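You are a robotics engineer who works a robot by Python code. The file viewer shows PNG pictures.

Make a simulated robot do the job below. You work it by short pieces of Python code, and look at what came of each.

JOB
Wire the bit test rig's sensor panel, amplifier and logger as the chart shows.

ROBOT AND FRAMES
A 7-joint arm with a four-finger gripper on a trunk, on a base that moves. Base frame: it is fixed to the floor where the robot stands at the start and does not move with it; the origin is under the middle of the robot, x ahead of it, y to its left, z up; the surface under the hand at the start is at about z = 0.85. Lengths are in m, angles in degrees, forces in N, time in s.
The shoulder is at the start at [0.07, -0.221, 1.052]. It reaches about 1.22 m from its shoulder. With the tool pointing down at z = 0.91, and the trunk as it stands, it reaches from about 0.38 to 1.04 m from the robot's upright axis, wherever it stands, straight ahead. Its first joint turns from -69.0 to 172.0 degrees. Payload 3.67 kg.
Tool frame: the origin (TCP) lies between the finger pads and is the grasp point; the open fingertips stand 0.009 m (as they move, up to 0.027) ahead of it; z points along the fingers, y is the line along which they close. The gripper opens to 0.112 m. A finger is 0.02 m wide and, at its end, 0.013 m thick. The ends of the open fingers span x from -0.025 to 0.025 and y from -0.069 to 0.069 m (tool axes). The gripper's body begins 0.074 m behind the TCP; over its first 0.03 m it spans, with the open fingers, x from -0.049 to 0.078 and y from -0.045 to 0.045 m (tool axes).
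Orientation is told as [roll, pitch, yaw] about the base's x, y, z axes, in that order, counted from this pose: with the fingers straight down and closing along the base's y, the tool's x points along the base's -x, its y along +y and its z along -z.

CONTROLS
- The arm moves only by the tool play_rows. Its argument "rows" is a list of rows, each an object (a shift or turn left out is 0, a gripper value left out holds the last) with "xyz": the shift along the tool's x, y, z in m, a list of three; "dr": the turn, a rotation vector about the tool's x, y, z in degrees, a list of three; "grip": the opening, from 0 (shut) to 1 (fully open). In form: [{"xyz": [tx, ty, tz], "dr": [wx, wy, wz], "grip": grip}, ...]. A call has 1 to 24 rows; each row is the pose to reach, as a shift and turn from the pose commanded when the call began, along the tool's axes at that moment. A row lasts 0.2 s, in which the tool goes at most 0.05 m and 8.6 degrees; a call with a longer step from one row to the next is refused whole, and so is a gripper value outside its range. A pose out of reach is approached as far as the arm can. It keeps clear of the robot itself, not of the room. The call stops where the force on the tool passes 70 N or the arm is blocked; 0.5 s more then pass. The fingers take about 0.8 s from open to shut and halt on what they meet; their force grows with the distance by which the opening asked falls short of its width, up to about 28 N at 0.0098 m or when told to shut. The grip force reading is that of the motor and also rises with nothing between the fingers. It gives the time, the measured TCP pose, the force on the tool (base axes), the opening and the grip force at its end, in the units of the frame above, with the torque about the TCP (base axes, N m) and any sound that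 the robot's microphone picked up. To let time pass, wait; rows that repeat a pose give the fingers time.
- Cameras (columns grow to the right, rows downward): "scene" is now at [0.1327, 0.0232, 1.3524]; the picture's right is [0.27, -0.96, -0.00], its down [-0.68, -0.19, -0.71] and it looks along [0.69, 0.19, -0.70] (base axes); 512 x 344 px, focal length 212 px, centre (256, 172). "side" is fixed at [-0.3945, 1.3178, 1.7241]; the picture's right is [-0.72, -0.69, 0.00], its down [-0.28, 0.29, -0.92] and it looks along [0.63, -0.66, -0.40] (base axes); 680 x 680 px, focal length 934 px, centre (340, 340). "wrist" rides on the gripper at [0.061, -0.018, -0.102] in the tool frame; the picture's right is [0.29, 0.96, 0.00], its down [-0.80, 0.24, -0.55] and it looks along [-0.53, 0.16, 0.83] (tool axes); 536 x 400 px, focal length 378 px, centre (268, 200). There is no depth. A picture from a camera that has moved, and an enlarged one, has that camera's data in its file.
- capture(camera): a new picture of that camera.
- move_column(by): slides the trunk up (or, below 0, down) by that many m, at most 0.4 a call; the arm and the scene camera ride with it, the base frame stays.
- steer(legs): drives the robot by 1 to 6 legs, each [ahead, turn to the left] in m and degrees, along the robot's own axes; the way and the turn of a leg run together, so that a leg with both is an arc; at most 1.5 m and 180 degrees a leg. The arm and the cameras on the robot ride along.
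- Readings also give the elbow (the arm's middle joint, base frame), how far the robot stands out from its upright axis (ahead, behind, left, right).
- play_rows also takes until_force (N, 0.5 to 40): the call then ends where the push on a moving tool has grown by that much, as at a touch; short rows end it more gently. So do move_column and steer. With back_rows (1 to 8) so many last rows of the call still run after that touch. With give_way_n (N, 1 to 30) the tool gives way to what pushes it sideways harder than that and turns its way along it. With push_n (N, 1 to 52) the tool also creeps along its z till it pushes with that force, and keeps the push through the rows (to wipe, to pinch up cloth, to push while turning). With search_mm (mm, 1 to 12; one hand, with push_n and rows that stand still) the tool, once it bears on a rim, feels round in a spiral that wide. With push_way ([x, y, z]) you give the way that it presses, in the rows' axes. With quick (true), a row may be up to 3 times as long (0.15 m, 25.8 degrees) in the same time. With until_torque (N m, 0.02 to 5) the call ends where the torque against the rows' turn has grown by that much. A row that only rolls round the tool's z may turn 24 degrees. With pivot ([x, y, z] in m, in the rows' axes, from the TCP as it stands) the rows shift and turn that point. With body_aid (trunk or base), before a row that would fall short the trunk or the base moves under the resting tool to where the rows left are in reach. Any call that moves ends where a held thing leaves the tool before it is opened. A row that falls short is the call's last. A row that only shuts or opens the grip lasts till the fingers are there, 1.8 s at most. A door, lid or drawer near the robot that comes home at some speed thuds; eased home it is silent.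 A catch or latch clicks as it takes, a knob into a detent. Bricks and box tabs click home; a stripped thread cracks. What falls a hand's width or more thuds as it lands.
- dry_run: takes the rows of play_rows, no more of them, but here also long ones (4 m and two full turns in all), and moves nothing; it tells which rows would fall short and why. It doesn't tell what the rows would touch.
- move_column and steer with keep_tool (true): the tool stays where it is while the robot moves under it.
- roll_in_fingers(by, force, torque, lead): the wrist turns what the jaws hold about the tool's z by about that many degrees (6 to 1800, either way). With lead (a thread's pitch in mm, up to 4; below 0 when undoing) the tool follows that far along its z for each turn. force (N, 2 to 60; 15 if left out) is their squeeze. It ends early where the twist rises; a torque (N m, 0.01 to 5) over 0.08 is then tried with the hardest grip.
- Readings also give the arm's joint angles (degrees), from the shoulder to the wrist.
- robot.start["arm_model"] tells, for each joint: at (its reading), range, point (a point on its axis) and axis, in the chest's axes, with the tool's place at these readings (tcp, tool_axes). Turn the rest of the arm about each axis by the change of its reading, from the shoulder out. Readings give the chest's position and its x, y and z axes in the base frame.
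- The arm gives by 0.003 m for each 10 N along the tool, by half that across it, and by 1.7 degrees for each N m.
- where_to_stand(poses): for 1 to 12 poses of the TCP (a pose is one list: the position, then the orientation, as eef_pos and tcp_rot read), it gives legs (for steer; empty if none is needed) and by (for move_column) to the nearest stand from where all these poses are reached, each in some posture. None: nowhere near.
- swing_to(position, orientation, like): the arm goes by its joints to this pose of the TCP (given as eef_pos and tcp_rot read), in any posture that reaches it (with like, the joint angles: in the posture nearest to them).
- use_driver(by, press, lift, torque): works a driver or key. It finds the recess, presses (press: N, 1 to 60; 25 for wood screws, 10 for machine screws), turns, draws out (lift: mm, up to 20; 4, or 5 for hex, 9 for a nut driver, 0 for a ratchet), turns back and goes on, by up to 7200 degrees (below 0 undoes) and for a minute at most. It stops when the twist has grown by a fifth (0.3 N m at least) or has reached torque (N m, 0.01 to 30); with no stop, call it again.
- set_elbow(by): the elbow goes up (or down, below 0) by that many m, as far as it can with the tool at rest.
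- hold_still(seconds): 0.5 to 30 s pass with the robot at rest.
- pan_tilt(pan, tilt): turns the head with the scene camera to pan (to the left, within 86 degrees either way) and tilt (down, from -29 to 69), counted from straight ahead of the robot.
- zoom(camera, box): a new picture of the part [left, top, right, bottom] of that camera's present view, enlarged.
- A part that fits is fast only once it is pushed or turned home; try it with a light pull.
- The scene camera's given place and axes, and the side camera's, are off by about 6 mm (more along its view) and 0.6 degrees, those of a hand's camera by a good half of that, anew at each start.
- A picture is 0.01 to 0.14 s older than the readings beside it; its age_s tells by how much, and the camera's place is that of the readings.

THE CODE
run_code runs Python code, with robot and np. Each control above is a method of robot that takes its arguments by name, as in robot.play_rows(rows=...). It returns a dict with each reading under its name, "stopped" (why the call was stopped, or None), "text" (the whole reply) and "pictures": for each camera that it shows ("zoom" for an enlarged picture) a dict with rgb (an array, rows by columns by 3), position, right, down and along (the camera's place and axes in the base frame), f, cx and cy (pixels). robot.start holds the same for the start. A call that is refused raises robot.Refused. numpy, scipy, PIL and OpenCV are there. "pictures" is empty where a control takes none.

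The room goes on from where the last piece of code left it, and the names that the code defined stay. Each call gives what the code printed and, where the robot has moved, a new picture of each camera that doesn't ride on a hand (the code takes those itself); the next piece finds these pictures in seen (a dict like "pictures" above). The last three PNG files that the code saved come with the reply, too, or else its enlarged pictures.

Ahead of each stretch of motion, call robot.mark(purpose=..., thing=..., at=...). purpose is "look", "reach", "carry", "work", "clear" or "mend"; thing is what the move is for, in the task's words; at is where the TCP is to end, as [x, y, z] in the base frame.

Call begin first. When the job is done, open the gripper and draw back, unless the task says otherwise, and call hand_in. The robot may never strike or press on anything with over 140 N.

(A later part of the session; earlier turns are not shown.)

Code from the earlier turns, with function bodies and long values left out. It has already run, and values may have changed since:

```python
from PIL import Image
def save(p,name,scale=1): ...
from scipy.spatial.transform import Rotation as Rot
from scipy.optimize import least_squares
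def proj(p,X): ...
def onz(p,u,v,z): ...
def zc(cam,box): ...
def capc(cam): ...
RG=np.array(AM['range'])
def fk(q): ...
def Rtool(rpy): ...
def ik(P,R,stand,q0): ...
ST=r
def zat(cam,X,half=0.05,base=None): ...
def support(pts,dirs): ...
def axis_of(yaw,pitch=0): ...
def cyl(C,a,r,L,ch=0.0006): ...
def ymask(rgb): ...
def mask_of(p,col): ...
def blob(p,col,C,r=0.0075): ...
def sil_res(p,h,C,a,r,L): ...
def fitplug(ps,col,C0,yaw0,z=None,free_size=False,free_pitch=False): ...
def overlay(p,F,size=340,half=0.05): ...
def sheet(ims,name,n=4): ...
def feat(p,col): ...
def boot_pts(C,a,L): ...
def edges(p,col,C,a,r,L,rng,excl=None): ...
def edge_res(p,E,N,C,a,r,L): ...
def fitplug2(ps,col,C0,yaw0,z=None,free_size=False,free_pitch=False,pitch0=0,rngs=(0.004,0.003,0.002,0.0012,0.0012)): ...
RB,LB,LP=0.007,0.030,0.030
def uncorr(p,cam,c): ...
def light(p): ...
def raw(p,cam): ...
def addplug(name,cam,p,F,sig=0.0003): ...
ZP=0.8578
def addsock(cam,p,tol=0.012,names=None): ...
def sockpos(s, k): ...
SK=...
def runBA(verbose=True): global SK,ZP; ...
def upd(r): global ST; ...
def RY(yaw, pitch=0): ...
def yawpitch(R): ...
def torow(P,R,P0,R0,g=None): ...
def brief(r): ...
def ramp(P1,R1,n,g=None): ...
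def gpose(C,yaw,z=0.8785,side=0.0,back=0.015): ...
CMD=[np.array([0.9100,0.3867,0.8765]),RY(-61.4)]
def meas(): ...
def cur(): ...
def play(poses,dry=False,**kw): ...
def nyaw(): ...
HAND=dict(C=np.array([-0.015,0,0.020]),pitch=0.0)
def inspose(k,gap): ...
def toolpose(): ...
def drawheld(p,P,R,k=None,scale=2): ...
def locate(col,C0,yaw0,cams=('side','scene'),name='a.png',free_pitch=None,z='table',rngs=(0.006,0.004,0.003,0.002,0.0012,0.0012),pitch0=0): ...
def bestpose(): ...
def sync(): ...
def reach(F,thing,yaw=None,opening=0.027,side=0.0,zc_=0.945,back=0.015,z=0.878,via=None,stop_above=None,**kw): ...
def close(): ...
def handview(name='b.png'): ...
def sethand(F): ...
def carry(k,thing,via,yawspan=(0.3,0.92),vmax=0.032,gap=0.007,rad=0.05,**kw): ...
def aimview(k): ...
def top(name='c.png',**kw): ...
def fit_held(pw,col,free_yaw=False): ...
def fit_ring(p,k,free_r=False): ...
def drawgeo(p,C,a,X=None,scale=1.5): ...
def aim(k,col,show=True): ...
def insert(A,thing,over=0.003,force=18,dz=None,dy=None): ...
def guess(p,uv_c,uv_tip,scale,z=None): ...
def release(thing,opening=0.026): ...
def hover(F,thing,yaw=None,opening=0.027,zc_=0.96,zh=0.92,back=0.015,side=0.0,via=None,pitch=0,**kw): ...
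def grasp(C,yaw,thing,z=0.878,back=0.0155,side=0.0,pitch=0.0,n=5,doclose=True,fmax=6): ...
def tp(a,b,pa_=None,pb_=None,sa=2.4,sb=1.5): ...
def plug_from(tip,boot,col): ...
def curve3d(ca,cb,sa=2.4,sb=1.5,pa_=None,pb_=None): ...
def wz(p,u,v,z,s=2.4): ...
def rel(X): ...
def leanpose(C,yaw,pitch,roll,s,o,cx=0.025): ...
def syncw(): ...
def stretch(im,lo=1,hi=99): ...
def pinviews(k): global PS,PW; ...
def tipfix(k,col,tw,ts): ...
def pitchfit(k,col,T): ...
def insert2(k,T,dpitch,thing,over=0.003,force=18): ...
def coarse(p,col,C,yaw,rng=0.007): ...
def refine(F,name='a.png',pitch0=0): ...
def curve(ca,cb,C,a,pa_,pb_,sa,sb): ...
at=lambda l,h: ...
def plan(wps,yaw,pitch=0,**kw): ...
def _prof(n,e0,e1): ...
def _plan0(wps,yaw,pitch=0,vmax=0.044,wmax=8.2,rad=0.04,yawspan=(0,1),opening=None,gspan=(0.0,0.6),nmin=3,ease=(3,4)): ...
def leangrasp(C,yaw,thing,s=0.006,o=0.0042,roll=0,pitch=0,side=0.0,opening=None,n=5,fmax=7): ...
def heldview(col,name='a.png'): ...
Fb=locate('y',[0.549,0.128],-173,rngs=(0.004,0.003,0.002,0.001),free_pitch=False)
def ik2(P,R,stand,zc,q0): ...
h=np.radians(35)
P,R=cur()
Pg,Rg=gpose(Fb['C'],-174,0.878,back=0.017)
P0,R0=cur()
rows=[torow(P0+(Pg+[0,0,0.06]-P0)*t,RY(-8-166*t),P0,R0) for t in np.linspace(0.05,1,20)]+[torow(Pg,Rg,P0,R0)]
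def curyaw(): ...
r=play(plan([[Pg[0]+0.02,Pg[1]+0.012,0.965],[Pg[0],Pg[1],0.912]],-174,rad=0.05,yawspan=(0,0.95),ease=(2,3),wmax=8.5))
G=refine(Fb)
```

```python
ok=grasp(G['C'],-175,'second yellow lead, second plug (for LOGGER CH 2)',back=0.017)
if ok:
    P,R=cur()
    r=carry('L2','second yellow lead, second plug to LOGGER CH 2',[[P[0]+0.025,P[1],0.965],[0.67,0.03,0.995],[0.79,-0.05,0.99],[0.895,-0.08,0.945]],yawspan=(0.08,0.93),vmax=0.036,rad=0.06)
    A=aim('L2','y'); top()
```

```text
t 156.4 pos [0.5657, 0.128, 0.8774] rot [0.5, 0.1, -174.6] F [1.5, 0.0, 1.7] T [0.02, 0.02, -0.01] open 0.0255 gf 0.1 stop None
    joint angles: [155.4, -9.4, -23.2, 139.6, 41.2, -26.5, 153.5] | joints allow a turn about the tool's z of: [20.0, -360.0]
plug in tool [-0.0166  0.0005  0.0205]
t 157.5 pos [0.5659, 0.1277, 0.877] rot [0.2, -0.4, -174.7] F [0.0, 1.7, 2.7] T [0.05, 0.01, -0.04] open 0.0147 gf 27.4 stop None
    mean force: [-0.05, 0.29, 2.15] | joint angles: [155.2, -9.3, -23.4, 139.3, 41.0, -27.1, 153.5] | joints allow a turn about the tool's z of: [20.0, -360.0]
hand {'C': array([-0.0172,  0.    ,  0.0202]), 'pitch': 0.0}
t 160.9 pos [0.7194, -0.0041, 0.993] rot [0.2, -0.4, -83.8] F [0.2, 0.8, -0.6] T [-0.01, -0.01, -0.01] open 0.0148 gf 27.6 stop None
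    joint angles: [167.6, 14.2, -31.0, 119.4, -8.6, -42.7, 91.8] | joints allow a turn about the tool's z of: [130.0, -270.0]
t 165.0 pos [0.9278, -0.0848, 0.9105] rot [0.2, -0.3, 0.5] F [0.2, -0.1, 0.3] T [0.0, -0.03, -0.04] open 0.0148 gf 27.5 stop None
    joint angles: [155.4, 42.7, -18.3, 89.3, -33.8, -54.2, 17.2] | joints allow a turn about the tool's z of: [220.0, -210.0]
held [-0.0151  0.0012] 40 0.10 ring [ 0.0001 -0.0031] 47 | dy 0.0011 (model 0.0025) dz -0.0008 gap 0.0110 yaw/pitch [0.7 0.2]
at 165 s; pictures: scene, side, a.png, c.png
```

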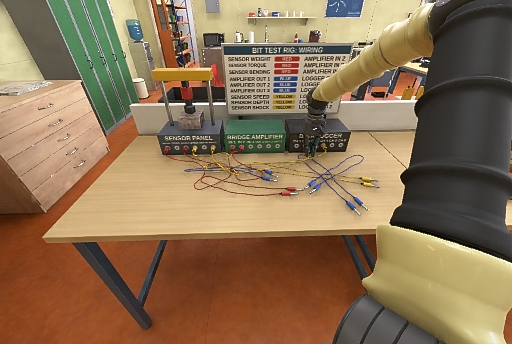

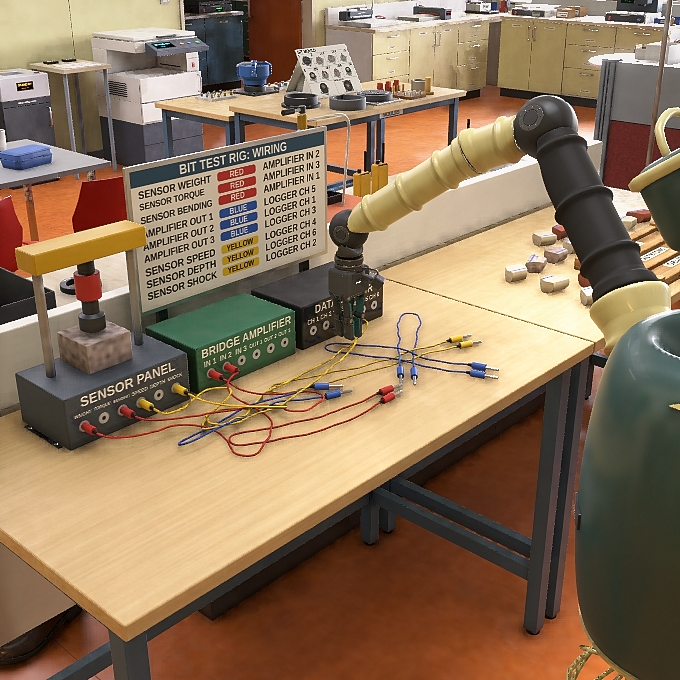

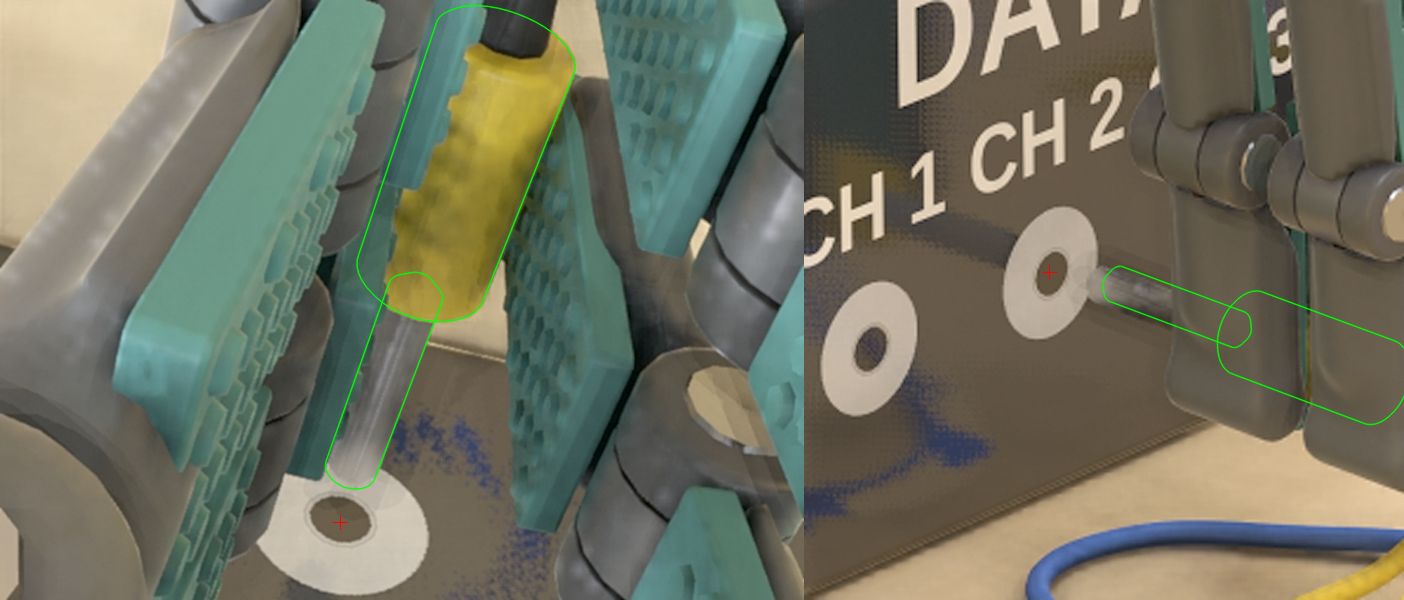

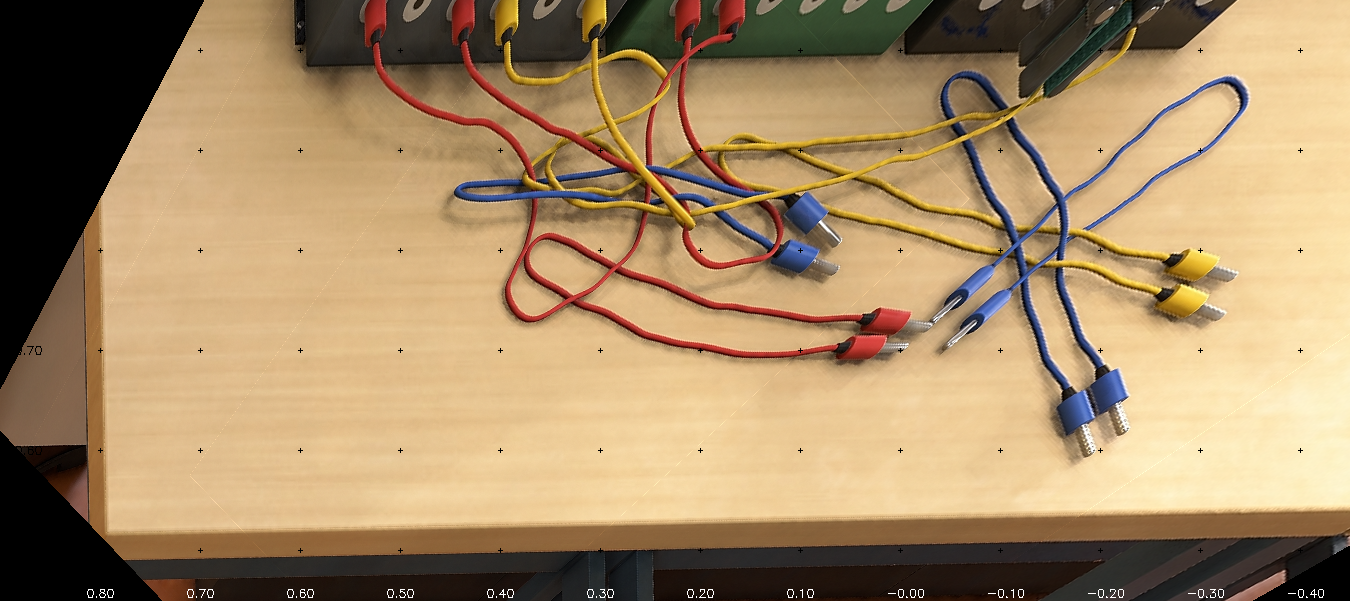

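```python
def aim(k,col,show=True):
    P,R=bestpose(); Pt,Rt=toolpose()
    pw=zat('wrist',Pt+Rt@HAND['C']+axis_of(1)*0.016,0.032)
    x,(C,a),n,e=fit_held(pw,col); Xh,xr,nr=fit_ring(pw,k)
    o=pw['position']; S=sockpos(SK,k); Xz=o+(Xh-o)*(S[2]+(Pt-P)[2]-o[2])/(Xh[2]-o[2])
    an=axis_of(nyaw()); e1=np.cross([0,0,1.],an)
    A=C+a*((Xz-C)@an)/(a@an); dy=(Xz-A)@e1; gw=(Xz-C-a*(LB/2+LP))@an
    hx=x[0]+0.0003
    pit=np.radians(HAND['pitch']); ab=R@np.array([-np.cos(pit),0,-np.sin(pit)]); Cb=P+R@np.array([hx,0,HAND['C'][2]])
    tip=Cb+ab*(LB/2+LP); dz=S[2]-tip[2]; gm=(S-tip)@an; gap=0.6*gw+0.4*gm; dym=(S-tip)@e1
    print('held',x[:2],n,'%.2f'%(e*1000),'ring',xr[:2],nr,'| dy %.4f (model %.4f) dz %.4f gap %.4f (wrist %.4f model %.4f)'%(dy,dym,dz,gap,gw,gm),'yaw/pitch',np.round(yawpitch(R),1))
    if show:
        uv=proj(capc('side'),S); ps=zc('side',np.r_[uv-[14,16],uv+[22,20]])
        Cs=Cb+e1*(dym-dy)+an*(gm-gap)
        Image.fromarray(np.hstack([drawgeo(pw,C,a,Xh,1.5),drawgeo(ps,Cs,ab,S,600/680)[:600]])).save('a.png')
    return dict(dy=dy,dz=dz,gap=gap,k=k,hx=hx,n=n,nr=nr)
A=aim('L2','y')
r=insert(A,'push yellow plug into LOGGER CH 2',dz=-0.0004)
pa=zc('side',[255,345,368,440]); save(pa,'b.png',1.5)
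pc=zc('scene',[225,150,310,207]); save(pc,'c.png',2.5)
```

```text
held [-0.0151  0.0012] 40 0.08 ring [ 0.0001 -0.0031] 47 | dy 0.0011 (model 0.0025) dz -0.0008 gap 0.0090 (wrist 0.0080 model 0.0106) yaw/pitch [0.7 0.2]
t 167.4 pos [0.9662, -0.0835, 0.91] rot [0.0, 0.2, 0.5] F [-9.1, -0.8, -0.3] T [-0.03, 0.19, -0.06] open 0.0144 gf 28.2 stop None
    joint angles: [150.2, 43.9, -14.2, 82.0, -33.0, -57.8, 15.5] | joints allow a turn about the tool's z of: [210.0, -200.0] | heard: snap
went 0.0385 of 0.0390
at 167 s; pictures: scene, side, a.png, b.png, c.png
```

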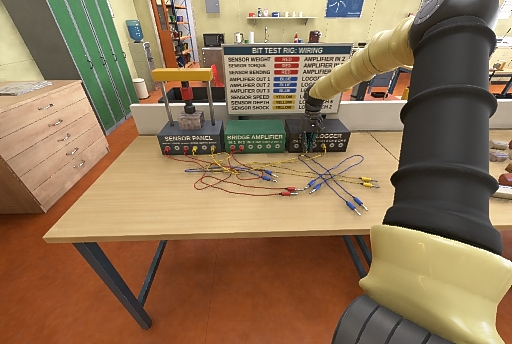

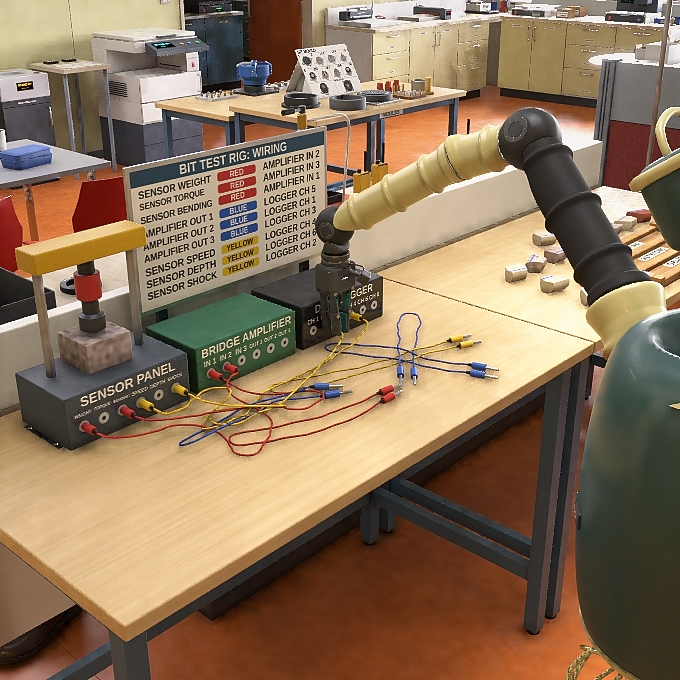

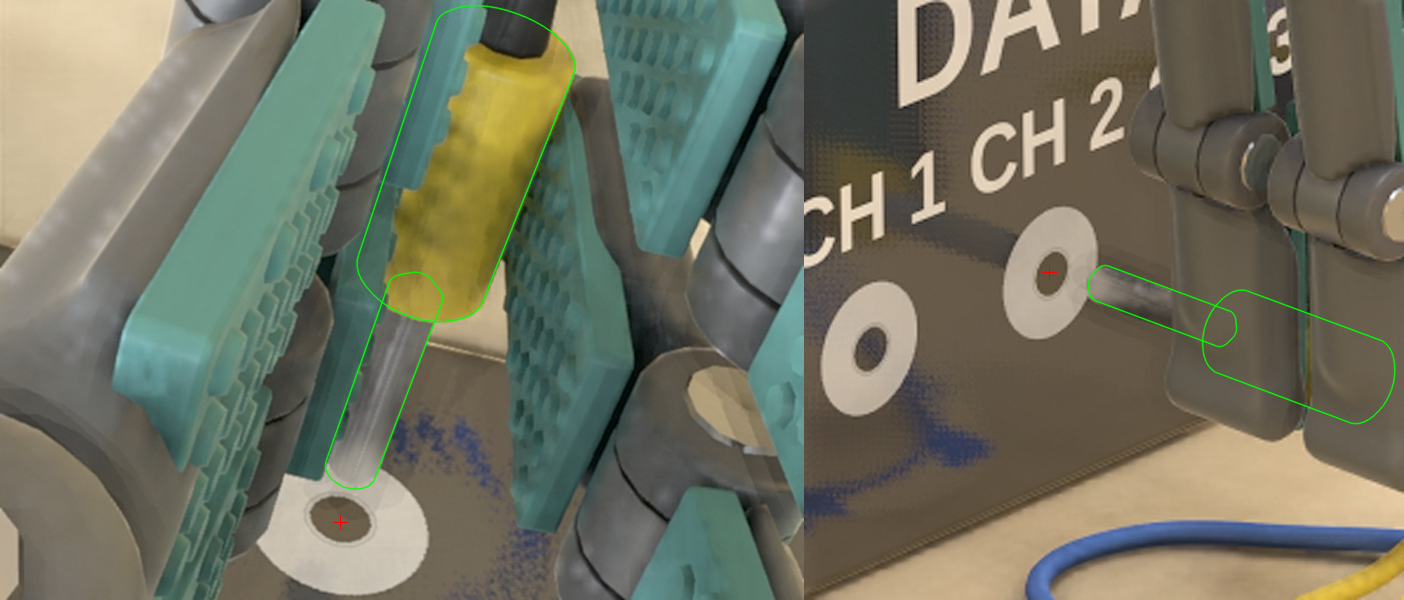

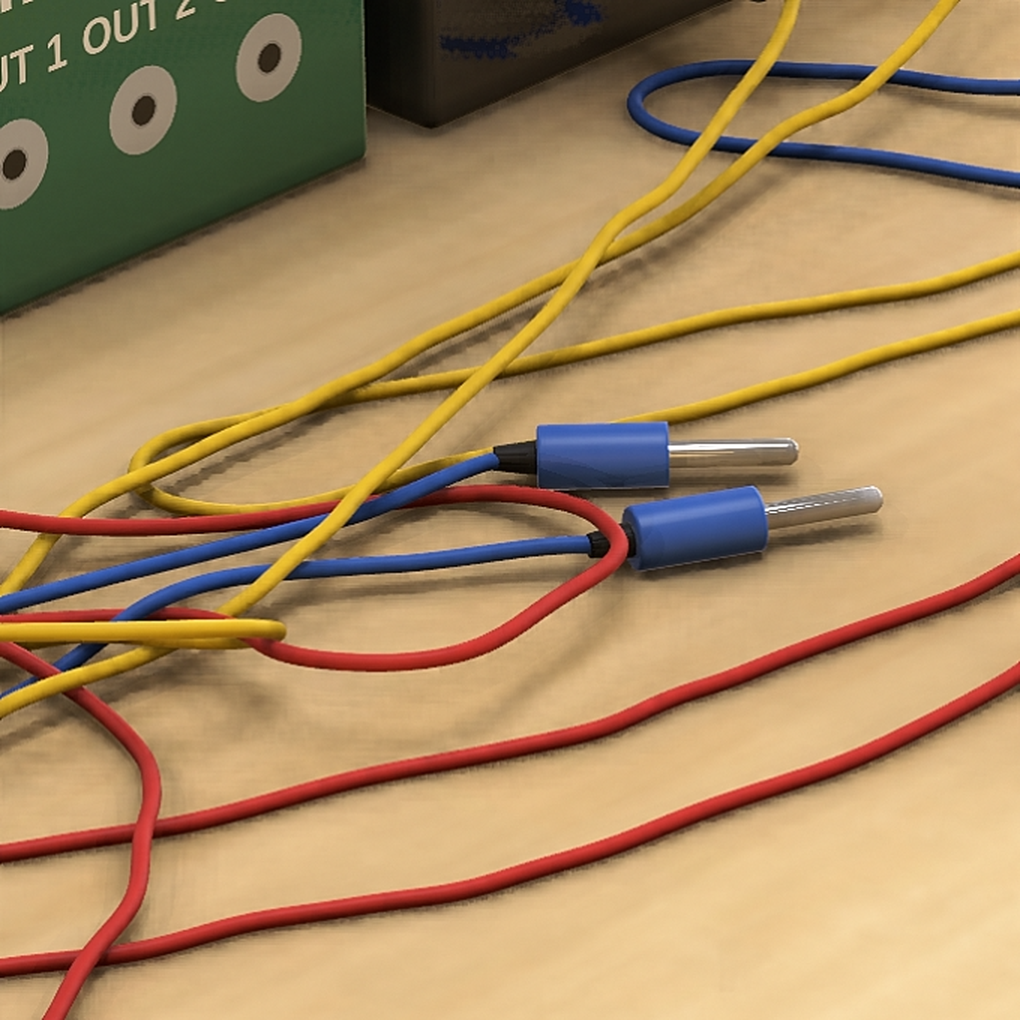

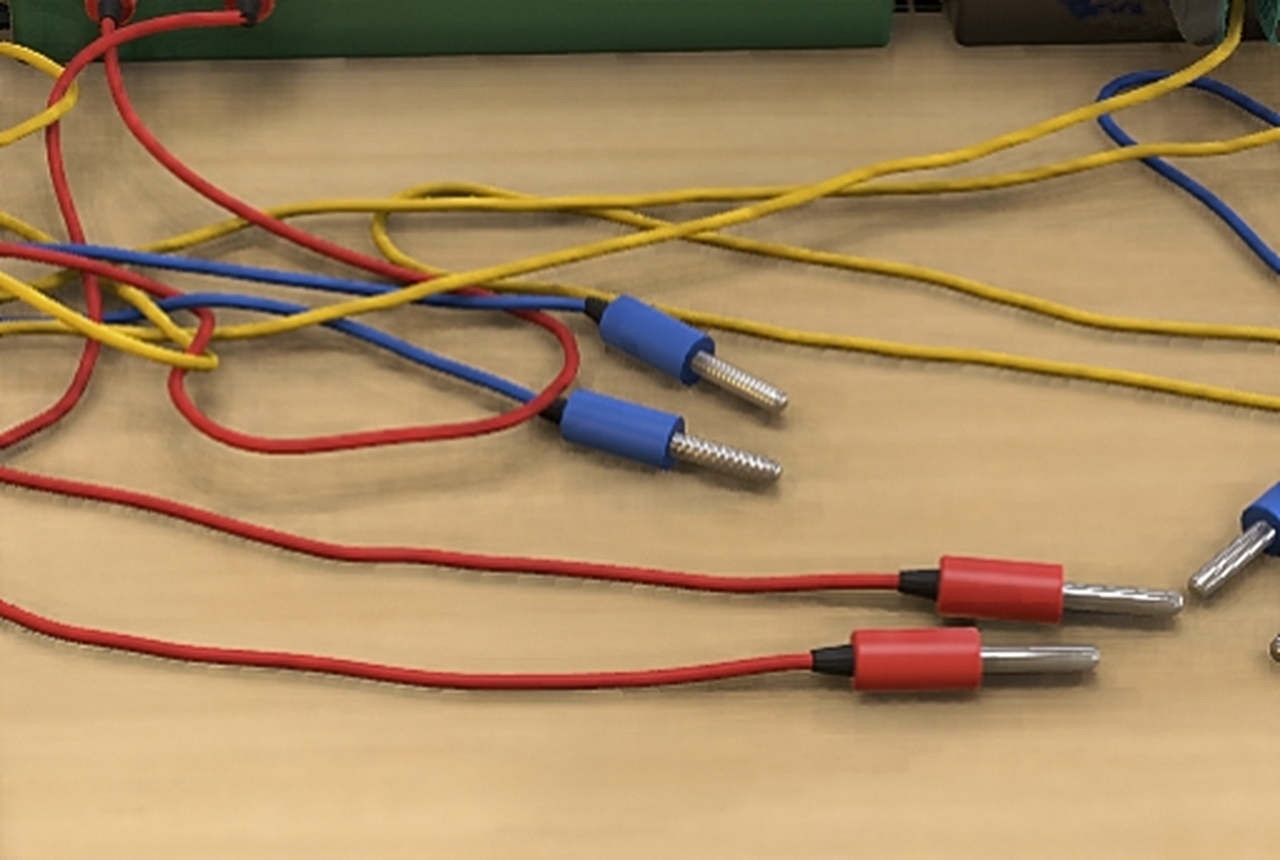

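```python
K=dict(pa_=pc,pb_=pa,sa=2.5,sb=1.5)
t,e1=tp((776,398),(786,451),**K); b,e2=tp((588,305),(497,459),**K); print(e1,e2); Fa=plug_from(t,b,'b')
t,e1=tp((769,469),(870,499),**K); b,e2=tp((537,402),(590,545),**K); print(e1,e2); Fb=plug_from(t,b,'b')
for F in (Fa,Fb):
    a=axis_of(F['yaw']); print('=====')
    print('R2'); curve([(500,305),(550,322),(573,355),(555,392),(510,418),(440,436)],[(380,502),(450,494),(520,494),(580,506),(618,535),(612,565),(560,600),(500,640),(420,662),(340,660)],F['C'],a,**K)
a=axis_of(Fa['yaw']); e=np.cross([0,0,1.],a)
print('own'); curve([(560,303),(520,302),(470,300)],[(497,459),(450,475),(400,495),(350,512),(290,532)],Fa['C'],a,**K)
print('Y3b'); 
for q in [(600,289),(650,303),(720,325),(780,338)]:
    X=onz(pc,q[0]/2.5,q[1]/2.5,0.852)-Fa['C']; print('  s,l',round(X@a*1e3),round(X@e*1e3))
print('Y2b'); curve([(380,302),(450,283),(520,267),(600,250),(680,230)],[(230,612),(290,560),(350,505),(420,435),(500,360),(580,275),(620,222)],Fa['C'],a,**K)
```

```text
0.7 0.3
len 0.0659 [0.8294 0.1009 0.8572] yaw -132.5 pitch 0.0
0.5 0.7
len 0.0666 [0.7895 0.1122 0.8573] yaw -116.6 pitch -0.1
=====
R2
   [0.8516 0.1437 0.8539] s -47 l -13 h 4 0.1
   [0.8454 0.1299 0.8523] s -32 l -8 h 2 0.1
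   [0.824  0.1243 0.8563] s -14 l -20 h 6 0.1
   [0.8015 0.1301 0.8605] s -3 l -40 h 11 0.0
   [0.7849 0.1425 0.8646] s -1 l -61 h 15 0.1
   [0.7802 0.1609 0.8624] s -11 l -77 h 12 0.0
=====
R2
   [0.8516 0.1437 0.8539] s -56 l 41 h 4 0.1
   [0.8454 0.1299 0.8523] s -41 l 42 h 2 0.1
   [0.824  0.1243 0.8563] s -26 l 25 h 6 0.1
   [0.8015 0.1301 0.8605] s -21 l 3 h 11 0.0
   [0.7849 0.1425 0.8646] s -25 l -18 h 15 0.1
   [0.7802 0.1609 0.8624] s -39 l -30 h 12 0.0
own
   [0.8497 0.127  0.8557] s -33 l -3 h 6 0.0
   [0.845  0.1383 0.8594] s -38 l -14 h 9 0.0
   [0.8466 0.1522 0.8591] s -49 l -22 h 9 0.0
Y3b
  s,l -32 14
  s,l -17 18
  s,l 4 23
  s,l 20 29
Y2b
   [0.8428 0.1773 0.8614] s -65 l -42 h 11 0.0
   [0.847  0.1578 0.8647] s -54 l -26 h 15 0.0
   [0.8552 0.1381 0.8643] s -45 l -6 h 14 0.1
   [0.8647 0.1152 0.8633] s -34 l 16 h 13 0.1
   [0.8706 0.0923 0.866 ] s -21 l 36 h 16 0.1
at 167 s; pictures: none, as the robot has not moved
```

```python
Fa['C'][2]=ZP; Fa['col']='b'
release('yellow plug in LOGGER CH 2',0.024)
r=hover(Fa,'woven blue lead, first plug (for AMPLIFIER OUT 2)',opening=0.021,zh=0.905,zc_=0.96,back=-0.018,via=[[0.90,-0.05,0.965]])
G=refine(Fa); save(capc('wrist'),'b.png',1.6)
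```

```text
t 168.1 pos [0.965, -0.0821, 0.9108] rot [0.1, -0.2, 1.0] F [0.3, 0.3, 0.9] T [-0.02, -0.05, -0.02] open 0.0239 gf 0.2 stop None
    joint angles: [150.6, 43.8, -14.3, 82.5, -33.2, -57.2, 15.4] | joints allow a turn about the tool's z of: [210.0, -200.0]
t 172.7 pos [0.8164, 0.086, 0.9052] rot [0.0, -0.2, -132.4] F [0.9, 0.0, 0.0] T [0.01, -0.02, 0.02] open 0.021 gf 0.1 stop None
    joint angles: [144.7, 5.5, -30.5, 106.8, 19.7, -41.6, 123.9] | joints allow a turn about the tool's z of: [80.0, -360.0]
refined [0.8279 0.0988 0.8569] yaw -135.2 rms 0.11 [76] shift [-0.0015 -0.0021  0.    ] in tool [0.018  0.0001 0.0487]
at 173 s; pictures: scene, side, a.png, b.png
```

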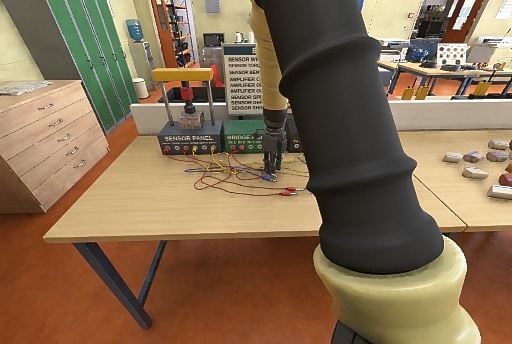

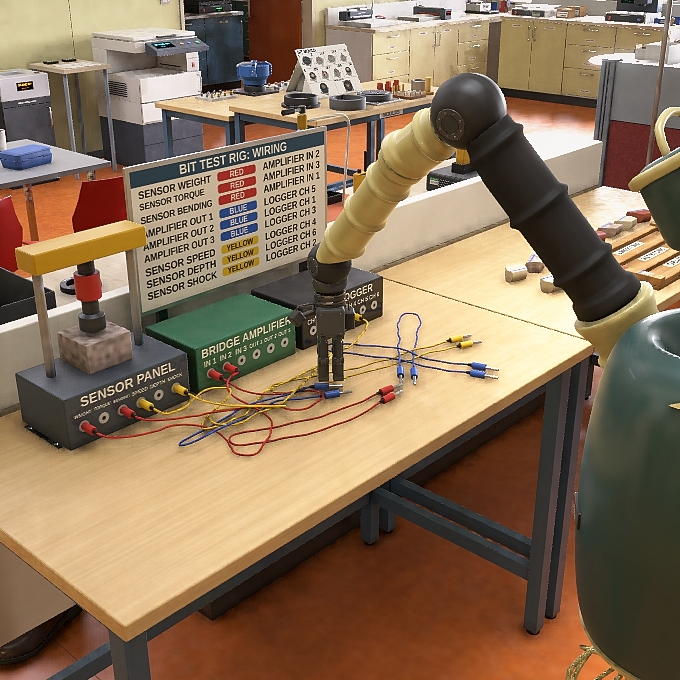

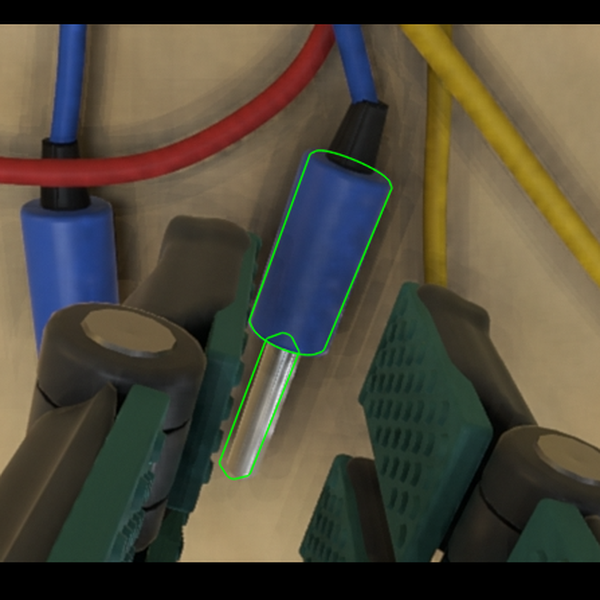

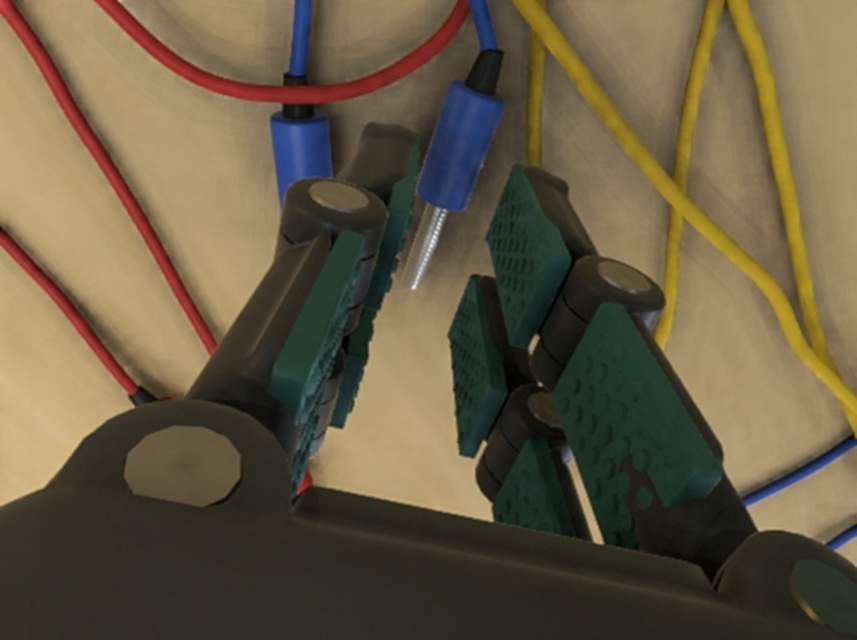

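```python
def drawout(C,yaw,Cn,yawn,thing,hx=0.019,z=0.8788,opening=0.0195,back=0.0175,via=None,side=0.0):
    sync(); R=RY(yaw); Pg=np.array(C)-R@np.array([hx,-side,z-ZP])
    robot.mark(purpose='reach',thing=thing,at=list(Pg))
    r=play(ramp(Pg,R,4,g=opening/0.112)+[(Pg,R,None)])
    if np.linalg.norm(r['ft_force'])>7: return False
    r=close()
    if not 0.0132<r['opening']<0.0156: return False
    P,R=bestpose(); c=R.T@(np.array(C)-P); c[1]=0; CMD[:]=P,R; print('in hand',c)
    Rn=RY(yawn); Pn=np.r_[Cn[:2],ZP]-Rn@c
    robot.mark(purpose='carry',thing=thing+': out of the cables',at=list(Pn))
    pp=plan((via or [(P+Pn)/2+[0,0,0.004]])+[Pn],yawn,vmax=0.016,wmax=6,ease=(2,3)); r=play(pp+[pp[-1]])
    Pb=np.r_[Cn[:2],ZP]-Rn@np.array([-back,0,0.0212])
    robot.mark(purpose='reach',thing=thing+': regrip on the sleeve',at=list(Pb))
    pp=[(Pn,Rn,0.021/0.112)]+[(Pn+(Pb-Pn)*t+[0,0,h],Rn,None) for t,h in zip((0.15,0.45,0.75,0.95,1,1),(0.0005,0.001,0.001,0.0005,0,0))]
    r=play(pp); return True
def inhand(col,yaw,name='a.png',x0=-0.0175):
    Pt,Rt=toolpose(); C0=Pt+Rt@np.array([x0,0.0012,Pt[2]-ZP]); p=zat('wrist',C0+axis_of(yaw)*0.008,0.04)
    C=coarse(p,col,C0,yaw); G=fitplug2([p],col,C,yaw,z=ZP,rngs=(0.002,0.0015,0.001,0.001)); G.pop('H'); c=Rt.T@(G['C']-Pt)
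    print('yaw %.1f'%G['yaw'],'in tool',c,G['n'],'rms %.2f'%G['rms']); sheet([overlay(p,G,600,0.05)],name,1); return c
ok=drawout(G['C'],-133,[0.808,0.058],-108,'woven blue lead, first plug (for AMPLIFIER OUT 2)')
c=inhand('b',-108); top()
```

```text
t 173.7 pos [0.8177, 0.0862, 0.8804] rot [0.4, 0.2, -132.9] F [0.1, -0.9, 2.6] T [-0.01, -0.08, -0.04] open 0.0194 gf 0.1 stop None
    joint angles: [143.0, 6.3, -29.8, 107.3, 20.7, -38.7, 123.7] | joints allow a turn about the tool's z of: [80.0, -360.0]
t 174.4 pos [0.8178, 0.0857, 0.8801] rot [0.2, 0.1, -133.0] F [-0.1, -0.3, 2.9] T [0.04, -0.09, 0.0] open 0.0148 gf 28.1 stop None
    mean force: [0.42, -0.37, 2.66] | joint angles: [143.0, 6.4, -29.9, 107.3, 20.7, -38.8, 123.7] | joints allow a turn about the tool's z of: [80.0, -360.0]
in hand [0.0174 0.     0.0236]
t 176.1 pos [0.8034, 0.0429, 0.8795] rot [0.2, 0.2, -108.0] F [0.4, -0.7, 2.8] T [0.07, -0.07, -0.03] open 0.0148 gf 28.0 stop None
    joint angles: [147.8, 13.2, -29.0, 110.1, 9.0, -35.9, 104.5] | joints allow a turn about the tool's z of: [110.0, -340.0]
t 178.0 pos [0.8132, 0.0746, 0.8764] rot [0.0, -0.1, -107.9] F [0.0, -3.2, 6.8] T [0.06, 0.03, 0.0] open 0.0204 gf 0.0 stop None
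    joint angles: [145.6, 11.3, -26.8, 107.9, 10.4, -37.1, 106.2] | joints allow a turn about the tool's z of: [110.0, -340.0]
yaw -112.4 in tool [-0.016   0.0016  0.0215] [70] rms 0.12
at 178 s; pictures: scene, side, a.png, c.png
```

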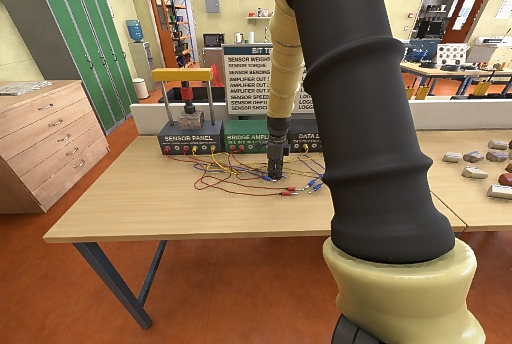

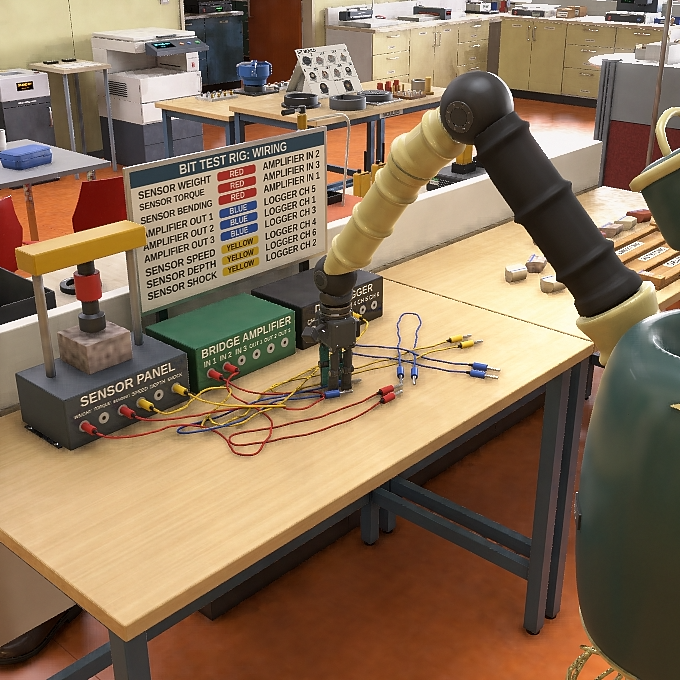

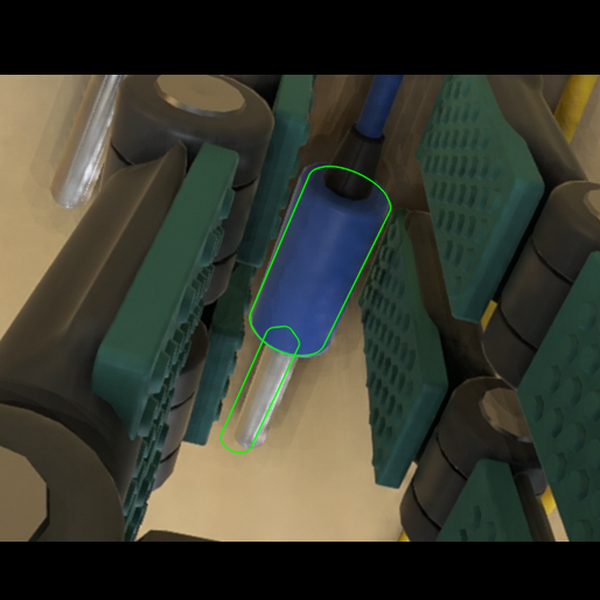

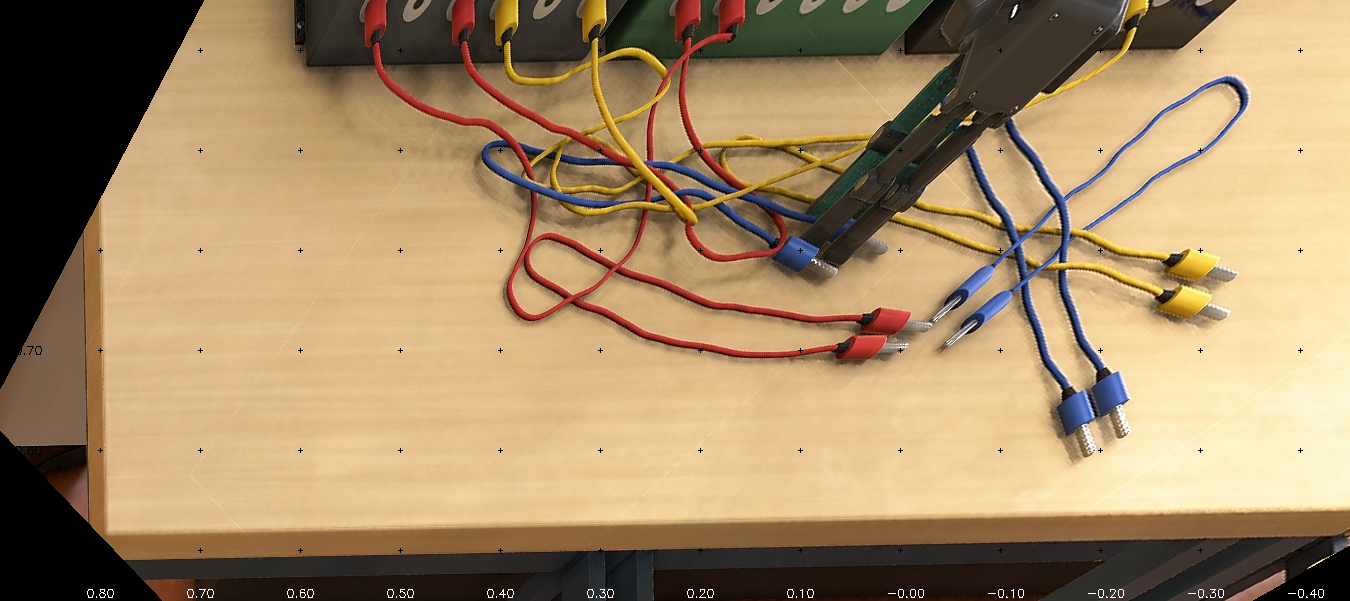

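```python
P,R=cur(); P1=P+[0,0,0.002]
r=play([(P1,R,None),(P1,R,0.0)])
HAND['C']=np.array([-0.0158,0,0.0205]); HAND['pitch']=0.0
sync(); P,R=cur(); CMD[0][2]=0.8772
if 0.0132<r['opening']<0.0154:
    r=carry('A5','woven blue lead, first plug to AMPLIFIER OUT 2',[[P[0]+0.004,P[1],0.925],[0.865,0.06,0.935]],yawspan=(0.15,0.9),vmax=0.024,rad=0.03)
    A=aim('A5','b'); top()
```

```text
t 178.7 pos [0.8145, 0.0765, 0.8777] rot [0.0, -0.1, -107.8] F [0.3, -0.9, 1.2] T [-0.01, 0.01, 0.02] open 0.0145 gf 27.8 stop None
    joint angles: [145.6, 11.2, -26.8, 107.8, 10.5, -37.2, 106.2] | joints allow a turn about the tool's z of: [110.0, -340.0]
t 183.0 pos [0.9263, 0.0882, 0.9105] rot [-0.1, 0.0, 1.1] F [-0.4, 0.1, 0.6] T [-0.04, -0.03, -0.02] open 0.0145 gf 27.8 stop None
    joint angles: [145.7, 33.5, -6.0, 89.3, -29.7, -53.1, 27.2] | joints allow a turn about the tool's z of: [210.0, -220.0]
held [-0.017   0.0015] 38 0.08 ring [ 0.0008 -0.0004] 42 | dy 0.0010 (model 0.0021) dz -0.0011 gap 0.0064 (wrist 0.0061 model 0.0068) yaw/pitch [1.1 0. ]
at 183 s; pictures: scene, side, a.png, c.png
```

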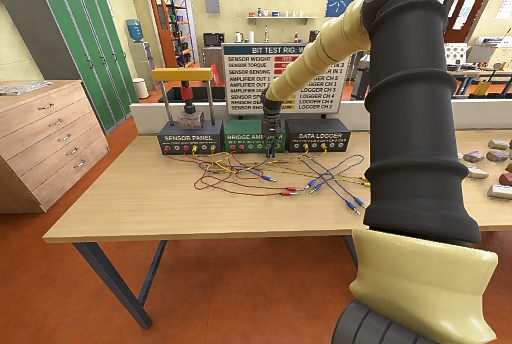

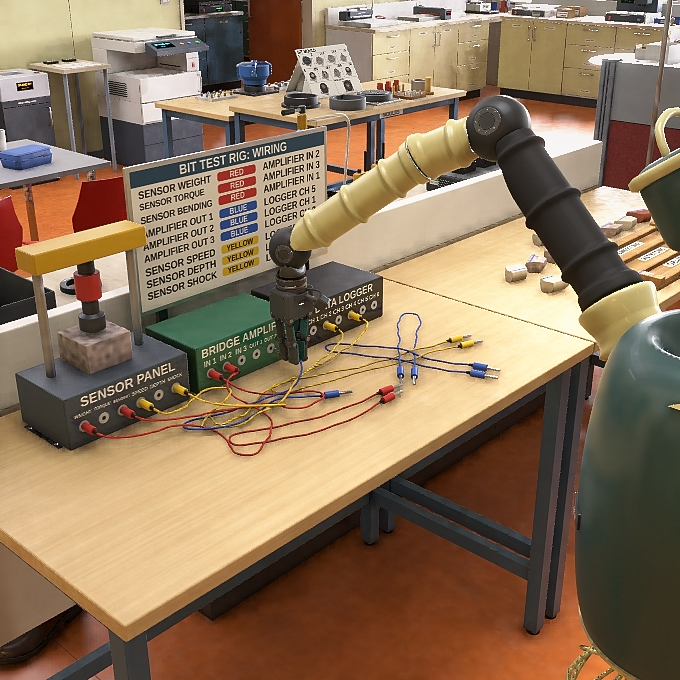

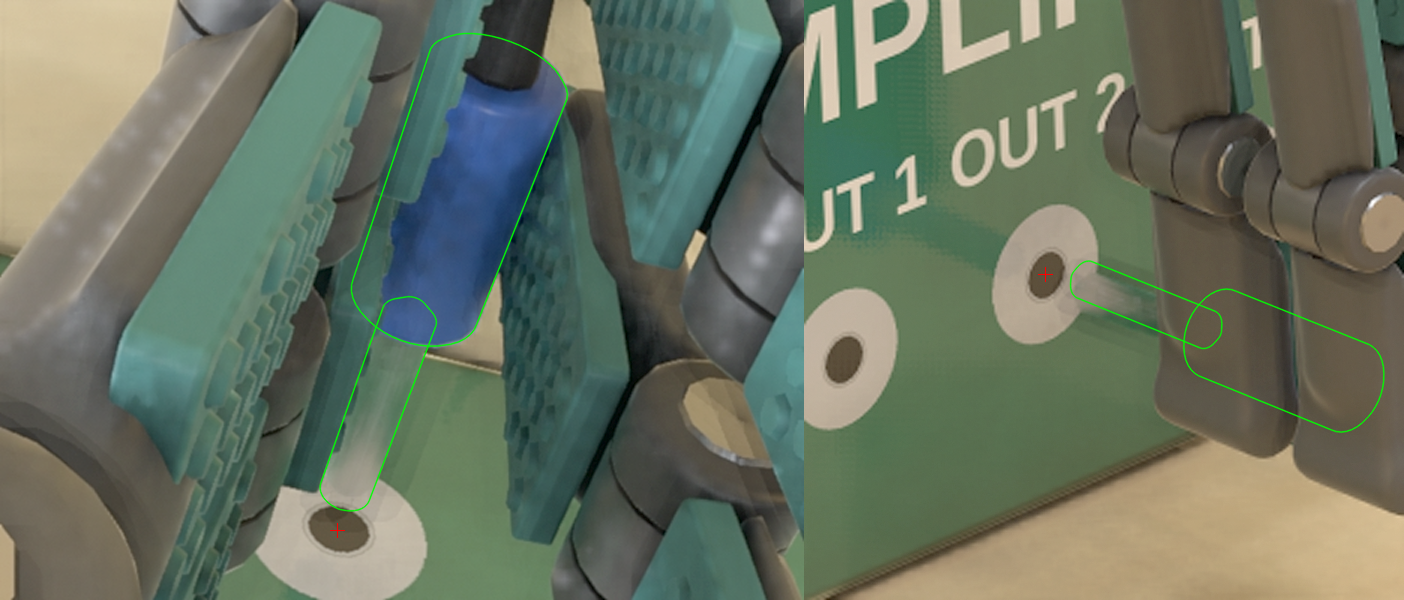

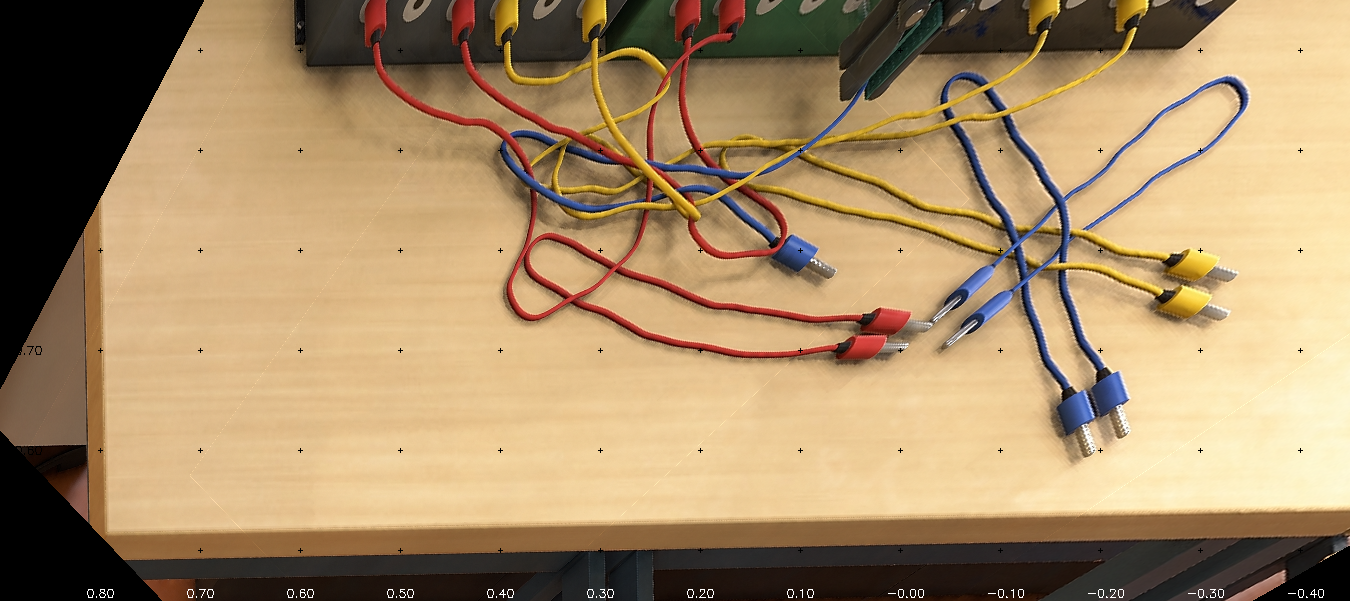

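```python
r=insert(A,'push blue plug into AMPLIFIER OUT 2',dz=-0.0002)
pa=zc('side',[255,345,368,440]); save(pa,'b.png',1.5)
pc=zc('scene',[225,150,310,207]); save(pc,'c.png',2.5)
```

```text
t 185.2 pos [0.9513, 0.0902, 0.9099] rot [-0.1, -0.3, 1.0] F [-1.3, -0.4, 0.3] T [0.01, -0.16, 0.03] open 0.0145 gf 27.7 stop stopped in row 9: the force on the tool changed by as much as was asked; the commanded pose now lies on the row's line, as far along as the tool got
    joint angles: [143.1, 33.7, -5.0, 85.0, -28.8, -54.6, 25.6] | joints allow a turn about the tool's z of: [200.0, -220.0] | stopped in row 9: the force on the tool changed by as much as was asked; the commanded pose now lies on the row's line, as far along as the tool got
went 0.0246 of 0.0364
at 185 s; pictures: scene, side, b.png, c.png
```

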